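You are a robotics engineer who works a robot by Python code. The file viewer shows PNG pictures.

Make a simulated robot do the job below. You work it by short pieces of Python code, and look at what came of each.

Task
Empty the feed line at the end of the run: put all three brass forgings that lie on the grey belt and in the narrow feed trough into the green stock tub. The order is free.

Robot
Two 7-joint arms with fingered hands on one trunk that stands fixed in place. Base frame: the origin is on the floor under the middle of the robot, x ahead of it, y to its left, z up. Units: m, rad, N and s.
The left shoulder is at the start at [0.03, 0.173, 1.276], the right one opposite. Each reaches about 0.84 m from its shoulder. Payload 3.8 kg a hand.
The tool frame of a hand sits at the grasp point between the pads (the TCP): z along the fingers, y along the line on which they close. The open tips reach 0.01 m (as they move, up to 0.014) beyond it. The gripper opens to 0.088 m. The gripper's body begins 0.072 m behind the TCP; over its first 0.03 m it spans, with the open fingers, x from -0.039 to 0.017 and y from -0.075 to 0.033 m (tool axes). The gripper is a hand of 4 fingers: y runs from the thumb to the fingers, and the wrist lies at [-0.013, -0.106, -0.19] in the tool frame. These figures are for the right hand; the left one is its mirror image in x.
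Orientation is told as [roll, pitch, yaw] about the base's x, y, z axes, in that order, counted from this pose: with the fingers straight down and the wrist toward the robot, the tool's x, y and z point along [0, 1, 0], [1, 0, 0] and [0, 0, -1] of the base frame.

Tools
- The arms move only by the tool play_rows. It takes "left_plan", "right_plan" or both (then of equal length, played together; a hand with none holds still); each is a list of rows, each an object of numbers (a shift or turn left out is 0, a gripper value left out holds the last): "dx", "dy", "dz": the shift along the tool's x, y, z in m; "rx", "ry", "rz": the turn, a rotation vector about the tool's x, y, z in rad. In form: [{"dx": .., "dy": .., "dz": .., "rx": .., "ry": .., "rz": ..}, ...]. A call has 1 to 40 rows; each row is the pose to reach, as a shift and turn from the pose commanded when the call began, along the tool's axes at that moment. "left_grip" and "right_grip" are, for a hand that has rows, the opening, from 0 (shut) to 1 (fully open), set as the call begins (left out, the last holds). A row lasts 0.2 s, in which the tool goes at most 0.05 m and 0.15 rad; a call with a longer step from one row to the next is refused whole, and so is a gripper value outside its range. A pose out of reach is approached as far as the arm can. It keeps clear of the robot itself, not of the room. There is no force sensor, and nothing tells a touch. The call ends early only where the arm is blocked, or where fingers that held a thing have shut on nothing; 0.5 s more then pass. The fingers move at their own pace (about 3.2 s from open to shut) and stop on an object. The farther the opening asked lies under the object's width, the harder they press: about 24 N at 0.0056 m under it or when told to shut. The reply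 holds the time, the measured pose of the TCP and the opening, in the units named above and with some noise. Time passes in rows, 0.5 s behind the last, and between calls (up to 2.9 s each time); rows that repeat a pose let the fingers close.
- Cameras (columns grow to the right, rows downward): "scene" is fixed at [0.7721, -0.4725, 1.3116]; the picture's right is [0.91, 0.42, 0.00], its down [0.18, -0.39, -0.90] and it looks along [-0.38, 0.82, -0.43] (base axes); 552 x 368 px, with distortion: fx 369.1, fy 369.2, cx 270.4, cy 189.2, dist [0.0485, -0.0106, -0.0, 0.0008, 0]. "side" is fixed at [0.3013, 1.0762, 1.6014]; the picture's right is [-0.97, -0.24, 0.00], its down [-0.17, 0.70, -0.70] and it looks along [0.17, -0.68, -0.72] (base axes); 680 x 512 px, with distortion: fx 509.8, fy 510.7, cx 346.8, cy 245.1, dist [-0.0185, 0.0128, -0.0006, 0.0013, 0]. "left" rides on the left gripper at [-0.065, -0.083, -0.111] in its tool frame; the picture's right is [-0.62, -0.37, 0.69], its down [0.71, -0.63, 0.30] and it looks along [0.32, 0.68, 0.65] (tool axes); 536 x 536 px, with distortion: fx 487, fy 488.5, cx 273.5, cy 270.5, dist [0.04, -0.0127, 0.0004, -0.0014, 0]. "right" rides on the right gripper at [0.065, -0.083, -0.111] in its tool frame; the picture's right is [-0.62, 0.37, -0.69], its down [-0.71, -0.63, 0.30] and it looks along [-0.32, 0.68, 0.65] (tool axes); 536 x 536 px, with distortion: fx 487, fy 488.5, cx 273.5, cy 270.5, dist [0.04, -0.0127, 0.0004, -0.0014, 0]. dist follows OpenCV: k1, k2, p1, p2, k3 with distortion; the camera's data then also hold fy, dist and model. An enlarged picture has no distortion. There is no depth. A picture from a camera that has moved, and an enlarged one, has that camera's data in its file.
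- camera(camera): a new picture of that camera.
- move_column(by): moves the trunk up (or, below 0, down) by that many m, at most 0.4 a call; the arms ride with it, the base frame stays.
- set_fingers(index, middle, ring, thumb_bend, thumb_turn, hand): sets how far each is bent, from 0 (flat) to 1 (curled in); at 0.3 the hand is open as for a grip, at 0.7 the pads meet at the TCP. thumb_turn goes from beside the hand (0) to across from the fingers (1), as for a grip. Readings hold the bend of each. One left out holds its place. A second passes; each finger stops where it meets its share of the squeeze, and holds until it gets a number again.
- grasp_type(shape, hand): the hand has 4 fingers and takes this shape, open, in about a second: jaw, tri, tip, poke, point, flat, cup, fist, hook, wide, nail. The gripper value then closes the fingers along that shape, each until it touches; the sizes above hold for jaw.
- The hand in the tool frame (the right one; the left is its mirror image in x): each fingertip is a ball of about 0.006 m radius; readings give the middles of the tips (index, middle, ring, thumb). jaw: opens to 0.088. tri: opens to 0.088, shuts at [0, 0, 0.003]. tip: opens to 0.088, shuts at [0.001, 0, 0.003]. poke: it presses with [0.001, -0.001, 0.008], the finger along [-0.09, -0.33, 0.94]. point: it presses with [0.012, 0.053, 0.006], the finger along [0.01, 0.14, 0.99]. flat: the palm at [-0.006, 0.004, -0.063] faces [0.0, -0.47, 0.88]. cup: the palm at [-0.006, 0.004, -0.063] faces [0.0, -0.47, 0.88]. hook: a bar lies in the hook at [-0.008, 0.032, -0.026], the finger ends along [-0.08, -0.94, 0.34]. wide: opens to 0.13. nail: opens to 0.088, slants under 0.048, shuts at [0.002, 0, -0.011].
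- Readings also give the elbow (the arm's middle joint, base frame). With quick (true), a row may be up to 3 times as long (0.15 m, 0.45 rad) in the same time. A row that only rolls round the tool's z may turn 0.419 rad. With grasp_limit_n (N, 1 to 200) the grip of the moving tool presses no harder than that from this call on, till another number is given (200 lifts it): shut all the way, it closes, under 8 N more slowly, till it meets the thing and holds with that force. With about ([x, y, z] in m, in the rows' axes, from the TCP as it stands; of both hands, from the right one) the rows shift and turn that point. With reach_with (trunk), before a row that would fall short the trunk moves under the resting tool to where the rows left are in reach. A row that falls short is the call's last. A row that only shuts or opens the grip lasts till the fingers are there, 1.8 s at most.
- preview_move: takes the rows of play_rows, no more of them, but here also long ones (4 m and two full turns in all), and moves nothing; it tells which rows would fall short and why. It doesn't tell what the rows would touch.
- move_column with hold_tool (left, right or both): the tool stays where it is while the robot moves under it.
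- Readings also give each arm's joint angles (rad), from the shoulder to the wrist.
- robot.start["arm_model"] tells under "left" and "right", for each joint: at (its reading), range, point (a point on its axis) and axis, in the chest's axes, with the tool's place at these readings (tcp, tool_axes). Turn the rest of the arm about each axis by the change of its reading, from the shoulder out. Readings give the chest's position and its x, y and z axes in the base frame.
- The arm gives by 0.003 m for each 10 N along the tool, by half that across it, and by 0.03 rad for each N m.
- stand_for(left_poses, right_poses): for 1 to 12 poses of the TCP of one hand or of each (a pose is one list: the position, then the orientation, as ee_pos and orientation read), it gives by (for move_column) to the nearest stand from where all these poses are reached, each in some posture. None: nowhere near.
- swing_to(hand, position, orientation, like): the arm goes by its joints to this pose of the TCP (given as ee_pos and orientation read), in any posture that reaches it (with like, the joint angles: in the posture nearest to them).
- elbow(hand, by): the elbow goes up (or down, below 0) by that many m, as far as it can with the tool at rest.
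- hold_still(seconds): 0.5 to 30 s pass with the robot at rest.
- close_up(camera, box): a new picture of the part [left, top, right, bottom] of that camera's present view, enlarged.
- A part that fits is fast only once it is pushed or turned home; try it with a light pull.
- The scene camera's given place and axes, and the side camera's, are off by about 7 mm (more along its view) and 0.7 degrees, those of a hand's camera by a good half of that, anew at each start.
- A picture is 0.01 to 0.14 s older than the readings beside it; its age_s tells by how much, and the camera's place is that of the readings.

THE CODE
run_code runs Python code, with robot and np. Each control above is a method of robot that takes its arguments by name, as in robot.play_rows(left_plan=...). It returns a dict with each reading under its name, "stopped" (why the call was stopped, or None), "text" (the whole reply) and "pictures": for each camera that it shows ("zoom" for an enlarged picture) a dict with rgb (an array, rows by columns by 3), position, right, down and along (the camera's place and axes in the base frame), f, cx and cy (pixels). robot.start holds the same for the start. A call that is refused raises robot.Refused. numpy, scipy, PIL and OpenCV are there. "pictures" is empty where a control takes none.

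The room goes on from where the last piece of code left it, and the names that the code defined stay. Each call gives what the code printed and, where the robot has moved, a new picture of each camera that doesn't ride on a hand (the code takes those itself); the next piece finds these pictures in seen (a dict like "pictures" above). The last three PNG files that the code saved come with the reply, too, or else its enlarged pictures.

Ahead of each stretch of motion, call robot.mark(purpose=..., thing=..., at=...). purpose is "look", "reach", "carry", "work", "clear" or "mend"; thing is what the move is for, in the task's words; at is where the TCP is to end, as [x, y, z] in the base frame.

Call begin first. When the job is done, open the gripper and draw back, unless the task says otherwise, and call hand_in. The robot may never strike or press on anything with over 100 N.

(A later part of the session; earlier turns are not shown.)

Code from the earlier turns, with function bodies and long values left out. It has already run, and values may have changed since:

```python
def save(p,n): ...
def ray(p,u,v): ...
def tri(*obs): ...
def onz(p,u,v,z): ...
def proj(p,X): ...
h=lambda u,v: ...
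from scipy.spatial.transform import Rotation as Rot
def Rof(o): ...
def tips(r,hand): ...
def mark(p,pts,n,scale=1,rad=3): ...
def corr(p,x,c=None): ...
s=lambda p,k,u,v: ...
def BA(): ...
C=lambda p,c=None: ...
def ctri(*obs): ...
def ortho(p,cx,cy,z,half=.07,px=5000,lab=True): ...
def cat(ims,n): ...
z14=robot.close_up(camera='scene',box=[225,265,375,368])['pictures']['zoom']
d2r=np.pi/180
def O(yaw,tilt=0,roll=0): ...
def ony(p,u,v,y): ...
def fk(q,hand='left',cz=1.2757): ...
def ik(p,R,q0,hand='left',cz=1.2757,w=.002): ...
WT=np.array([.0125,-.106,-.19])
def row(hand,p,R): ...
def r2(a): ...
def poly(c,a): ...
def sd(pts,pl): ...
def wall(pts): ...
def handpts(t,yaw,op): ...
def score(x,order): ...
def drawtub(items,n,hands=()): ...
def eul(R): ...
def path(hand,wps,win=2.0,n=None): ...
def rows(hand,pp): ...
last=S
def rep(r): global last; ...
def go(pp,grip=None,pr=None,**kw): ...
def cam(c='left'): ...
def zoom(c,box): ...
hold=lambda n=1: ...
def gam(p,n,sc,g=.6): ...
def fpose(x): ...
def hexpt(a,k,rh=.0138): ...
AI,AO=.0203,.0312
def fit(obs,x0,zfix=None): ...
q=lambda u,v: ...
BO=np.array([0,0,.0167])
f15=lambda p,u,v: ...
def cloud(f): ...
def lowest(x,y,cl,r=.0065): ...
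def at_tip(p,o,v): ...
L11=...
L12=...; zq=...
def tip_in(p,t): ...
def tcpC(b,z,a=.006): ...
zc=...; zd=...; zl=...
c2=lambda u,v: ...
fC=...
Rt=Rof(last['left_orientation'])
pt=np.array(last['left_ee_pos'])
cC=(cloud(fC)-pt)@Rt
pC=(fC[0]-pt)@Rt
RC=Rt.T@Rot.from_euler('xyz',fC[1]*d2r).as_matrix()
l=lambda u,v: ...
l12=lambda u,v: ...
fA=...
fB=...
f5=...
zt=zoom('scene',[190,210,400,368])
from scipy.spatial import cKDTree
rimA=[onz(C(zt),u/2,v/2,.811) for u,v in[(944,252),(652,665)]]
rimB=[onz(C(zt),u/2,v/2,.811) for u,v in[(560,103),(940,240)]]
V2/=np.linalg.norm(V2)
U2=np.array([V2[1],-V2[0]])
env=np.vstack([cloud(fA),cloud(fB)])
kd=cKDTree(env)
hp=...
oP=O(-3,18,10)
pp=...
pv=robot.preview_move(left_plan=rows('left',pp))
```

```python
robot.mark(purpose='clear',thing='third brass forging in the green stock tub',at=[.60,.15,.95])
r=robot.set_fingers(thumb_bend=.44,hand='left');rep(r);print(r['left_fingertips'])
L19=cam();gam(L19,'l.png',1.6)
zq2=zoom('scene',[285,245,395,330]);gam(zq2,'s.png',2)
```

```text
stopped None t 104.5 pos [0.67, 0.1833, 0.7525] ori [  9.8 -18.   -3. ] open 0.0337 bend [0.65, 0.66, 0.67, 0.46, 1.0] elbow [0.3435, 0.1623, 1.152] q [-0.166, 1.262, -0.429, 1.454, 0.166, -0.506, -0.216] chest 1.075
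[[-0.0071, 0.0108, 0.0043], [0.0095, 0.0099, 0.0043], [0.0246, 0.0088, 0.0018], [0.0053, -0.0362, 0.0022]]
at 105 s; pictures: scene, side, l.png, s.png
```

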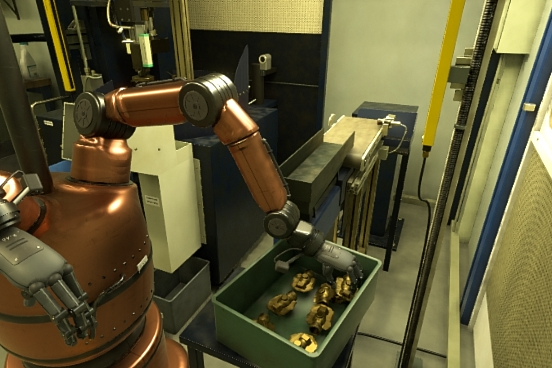

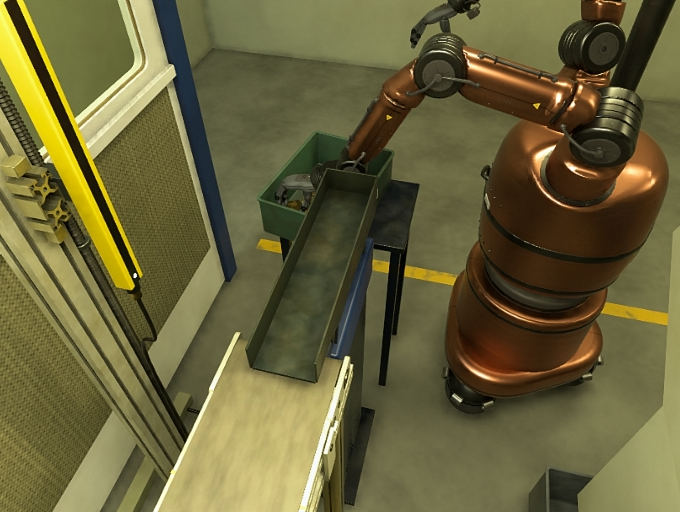

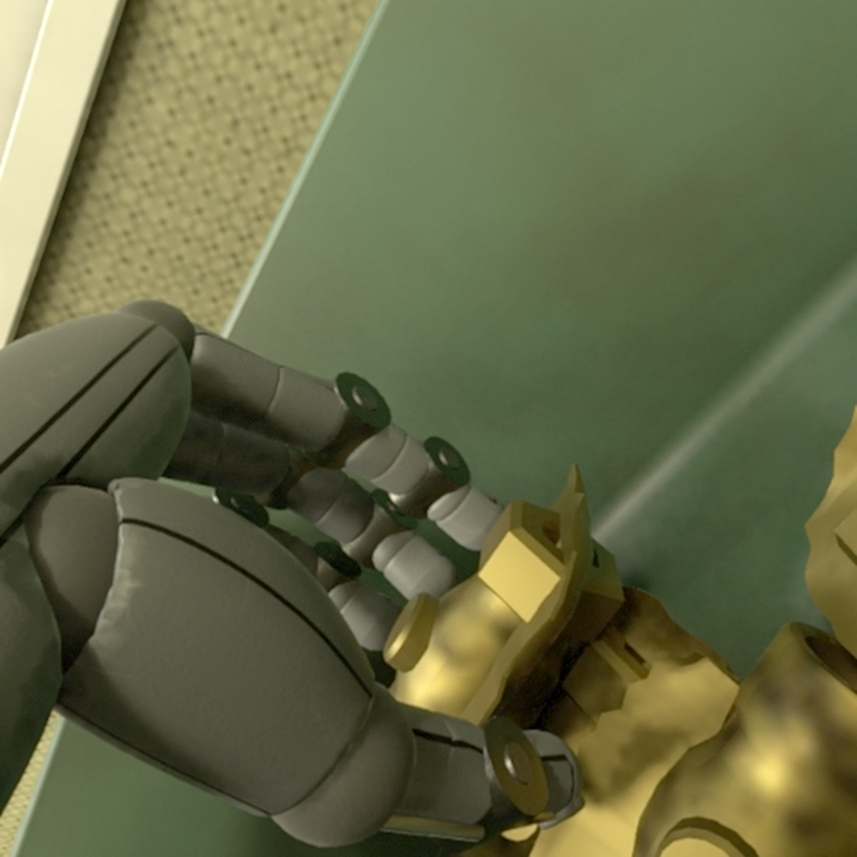

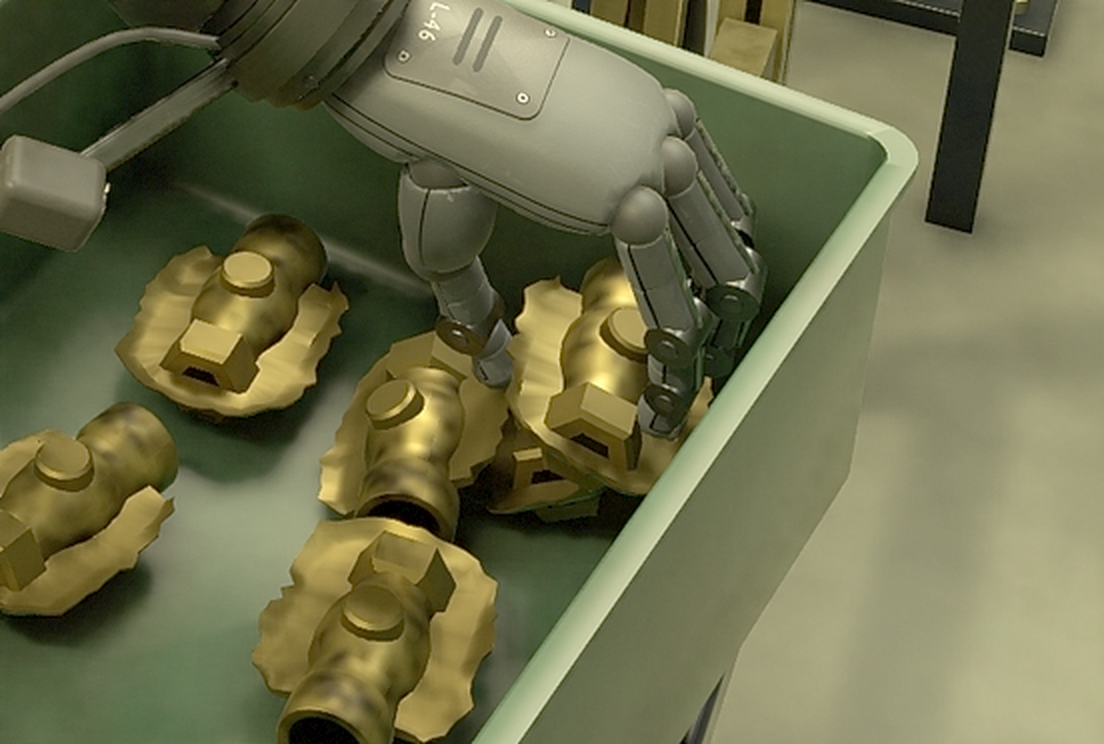

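```python
r=go(path('left',[([.668,.183,.78],oP,.01),([.655,.175,.85],O(-2,15,7),.03)],win=1.5))
if not r['stopped']:
    robot.mark(purpose='clear',thing='green stock tub',at=[.55,.12,1.03])
    r=go(path('left',[([.62,.15,.94],O(0,8,3),.035),([.55,.12,1.03],O(0,0,0),.025)],win=2.5),1.,grasp_limit_n=200)
zq3=zoom('scene',[225,265,375,368]);mark(zq3,[],'s.png',2)
zt3=zoom('scene',[190,210,400,368]);mark(zt3,[],'t.png',2)
```

```text
stopped None t 106.3 pos [0.655, 0.1766, 0.8492] ori [  6.8 -15.   -1.7] open 0.0319 bend [0.65, 0.66, 0.67, 0.48, 1.0] elbow [0.3091, 0.164, 1.2374] q [-0.274, 0.997, -0.459, 1.627, 0.185, -0.342, -0.234] chest 1.0749
stopped None t 108.9 pos [0.5487, 0.1188, 1.0273] ori [-0.2  0.1 -0.1] open 0.0858 bend [0.31, 0.3, 0.3, 0.3, 0.97] elbow [0.1769, 0.1281, 1.3595] q [-0.899, 0.616, -0.942, 1.81, 0.265, 0.319, -0.129] chest 1.0749
at 109 s; pictures: scene, side, s.png, t.png
```

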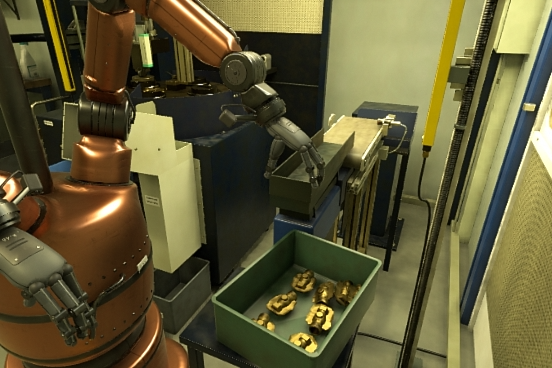

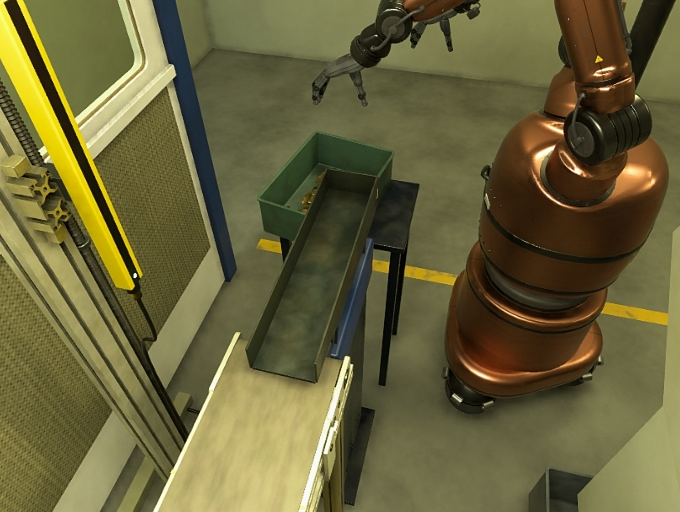

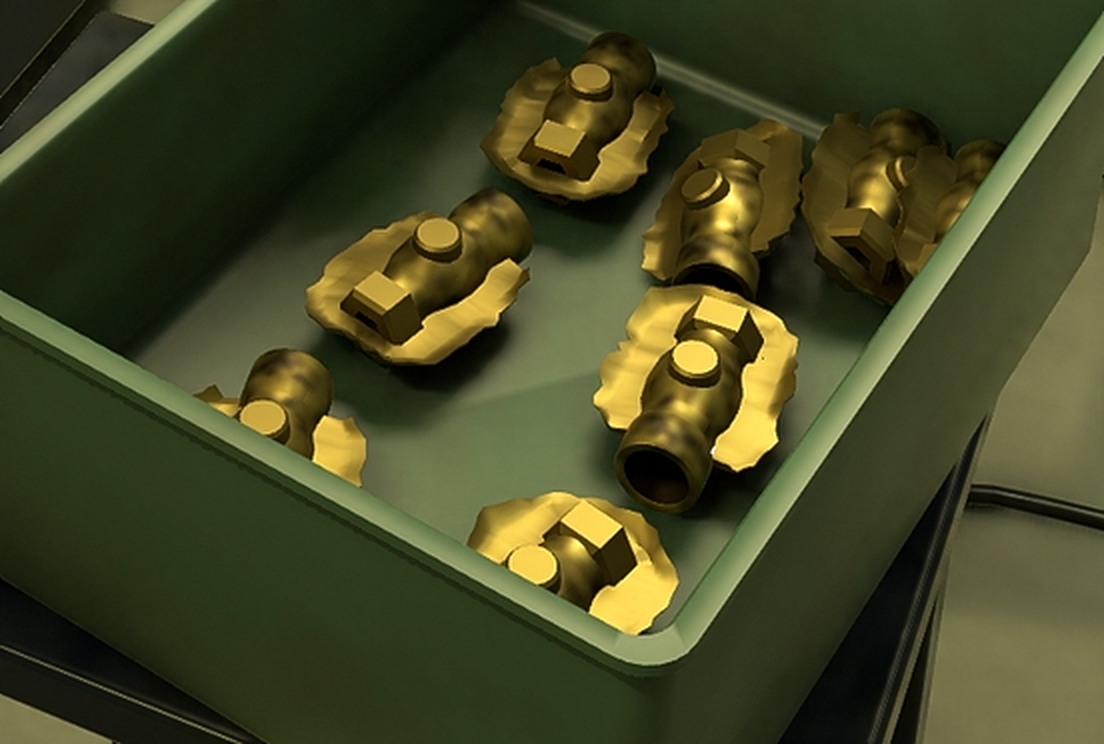

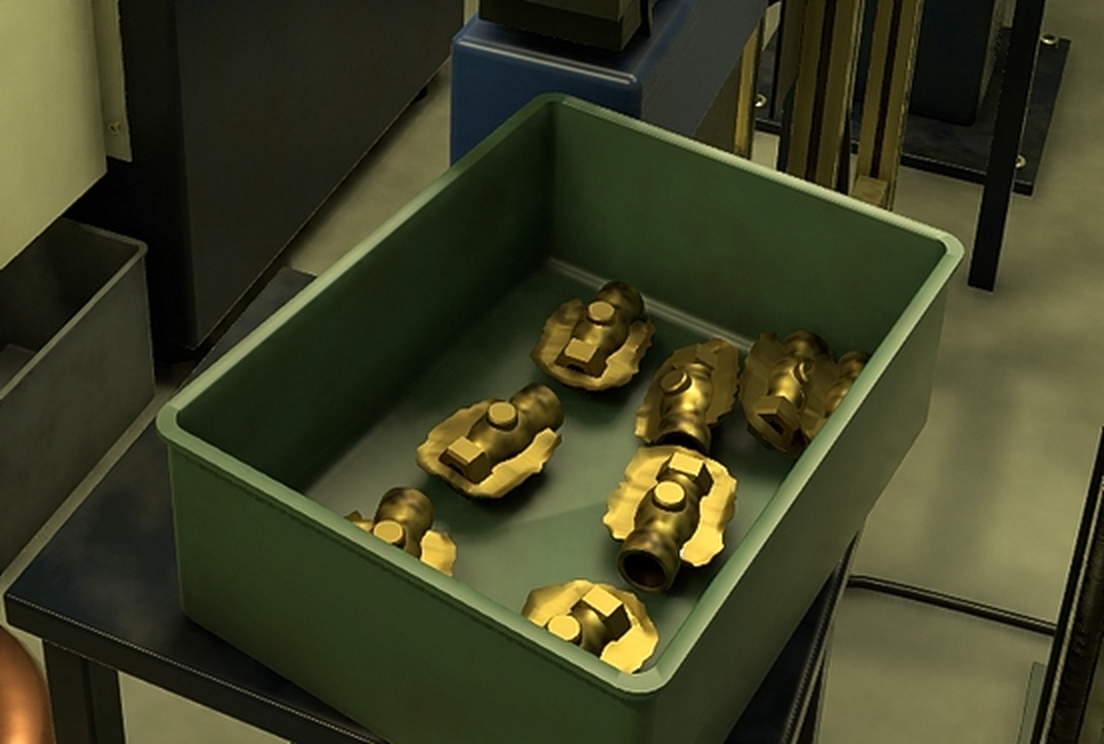

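```python
for a,b in[((678,390),(696,356)),((529,612),(532,565)),((243,472),(264,417)),((409,272),(437,234)),((550,105),(590,78))]:
    print(np.linalg.norm(onz(C(z14),a[0]/2,a[1]/2,.735)-onz(C(zq3),b[0]/2,b[1]/2,.735)).round(3))
gam(cam(),'l.png',1.3,.7)
gam(zoom('scene',[305,270,375,317]),'s.png',1.8)
```

```text
0.015
0.015
0.021
0.019
0.02
at 109 s; pictures: l.png, s.png
```

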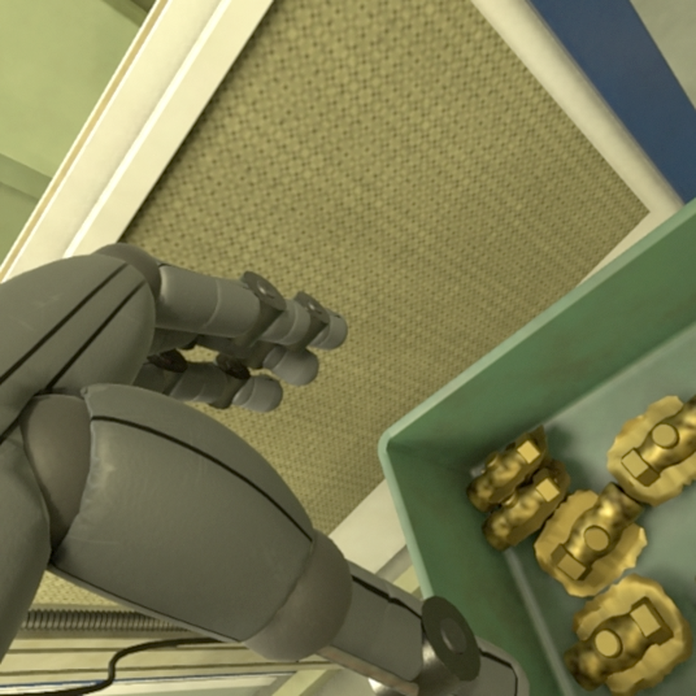

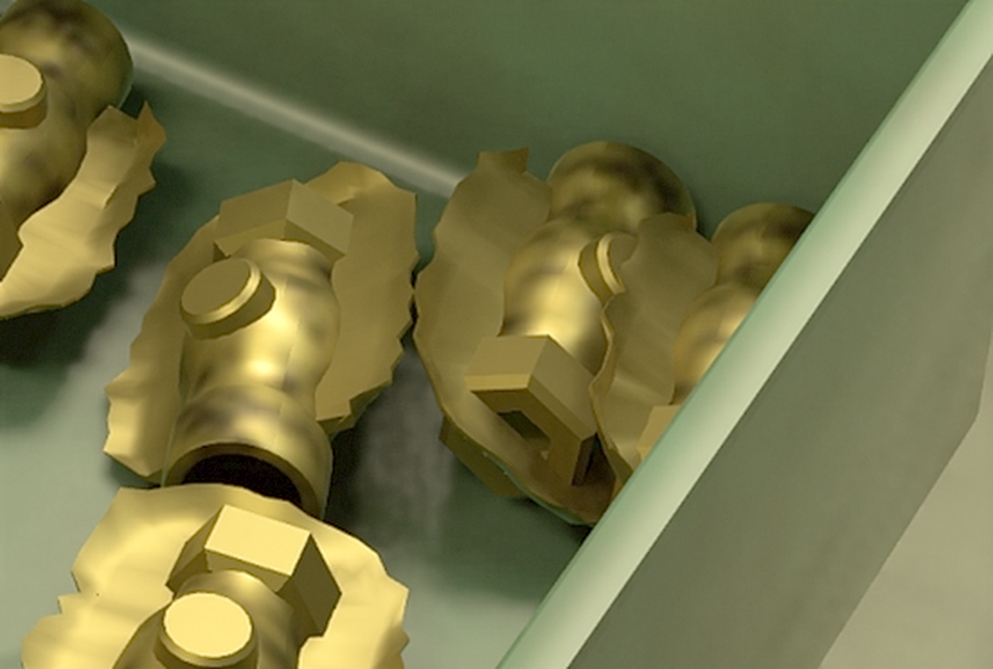

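Request:
hand_in()

```text
Handed in.
```

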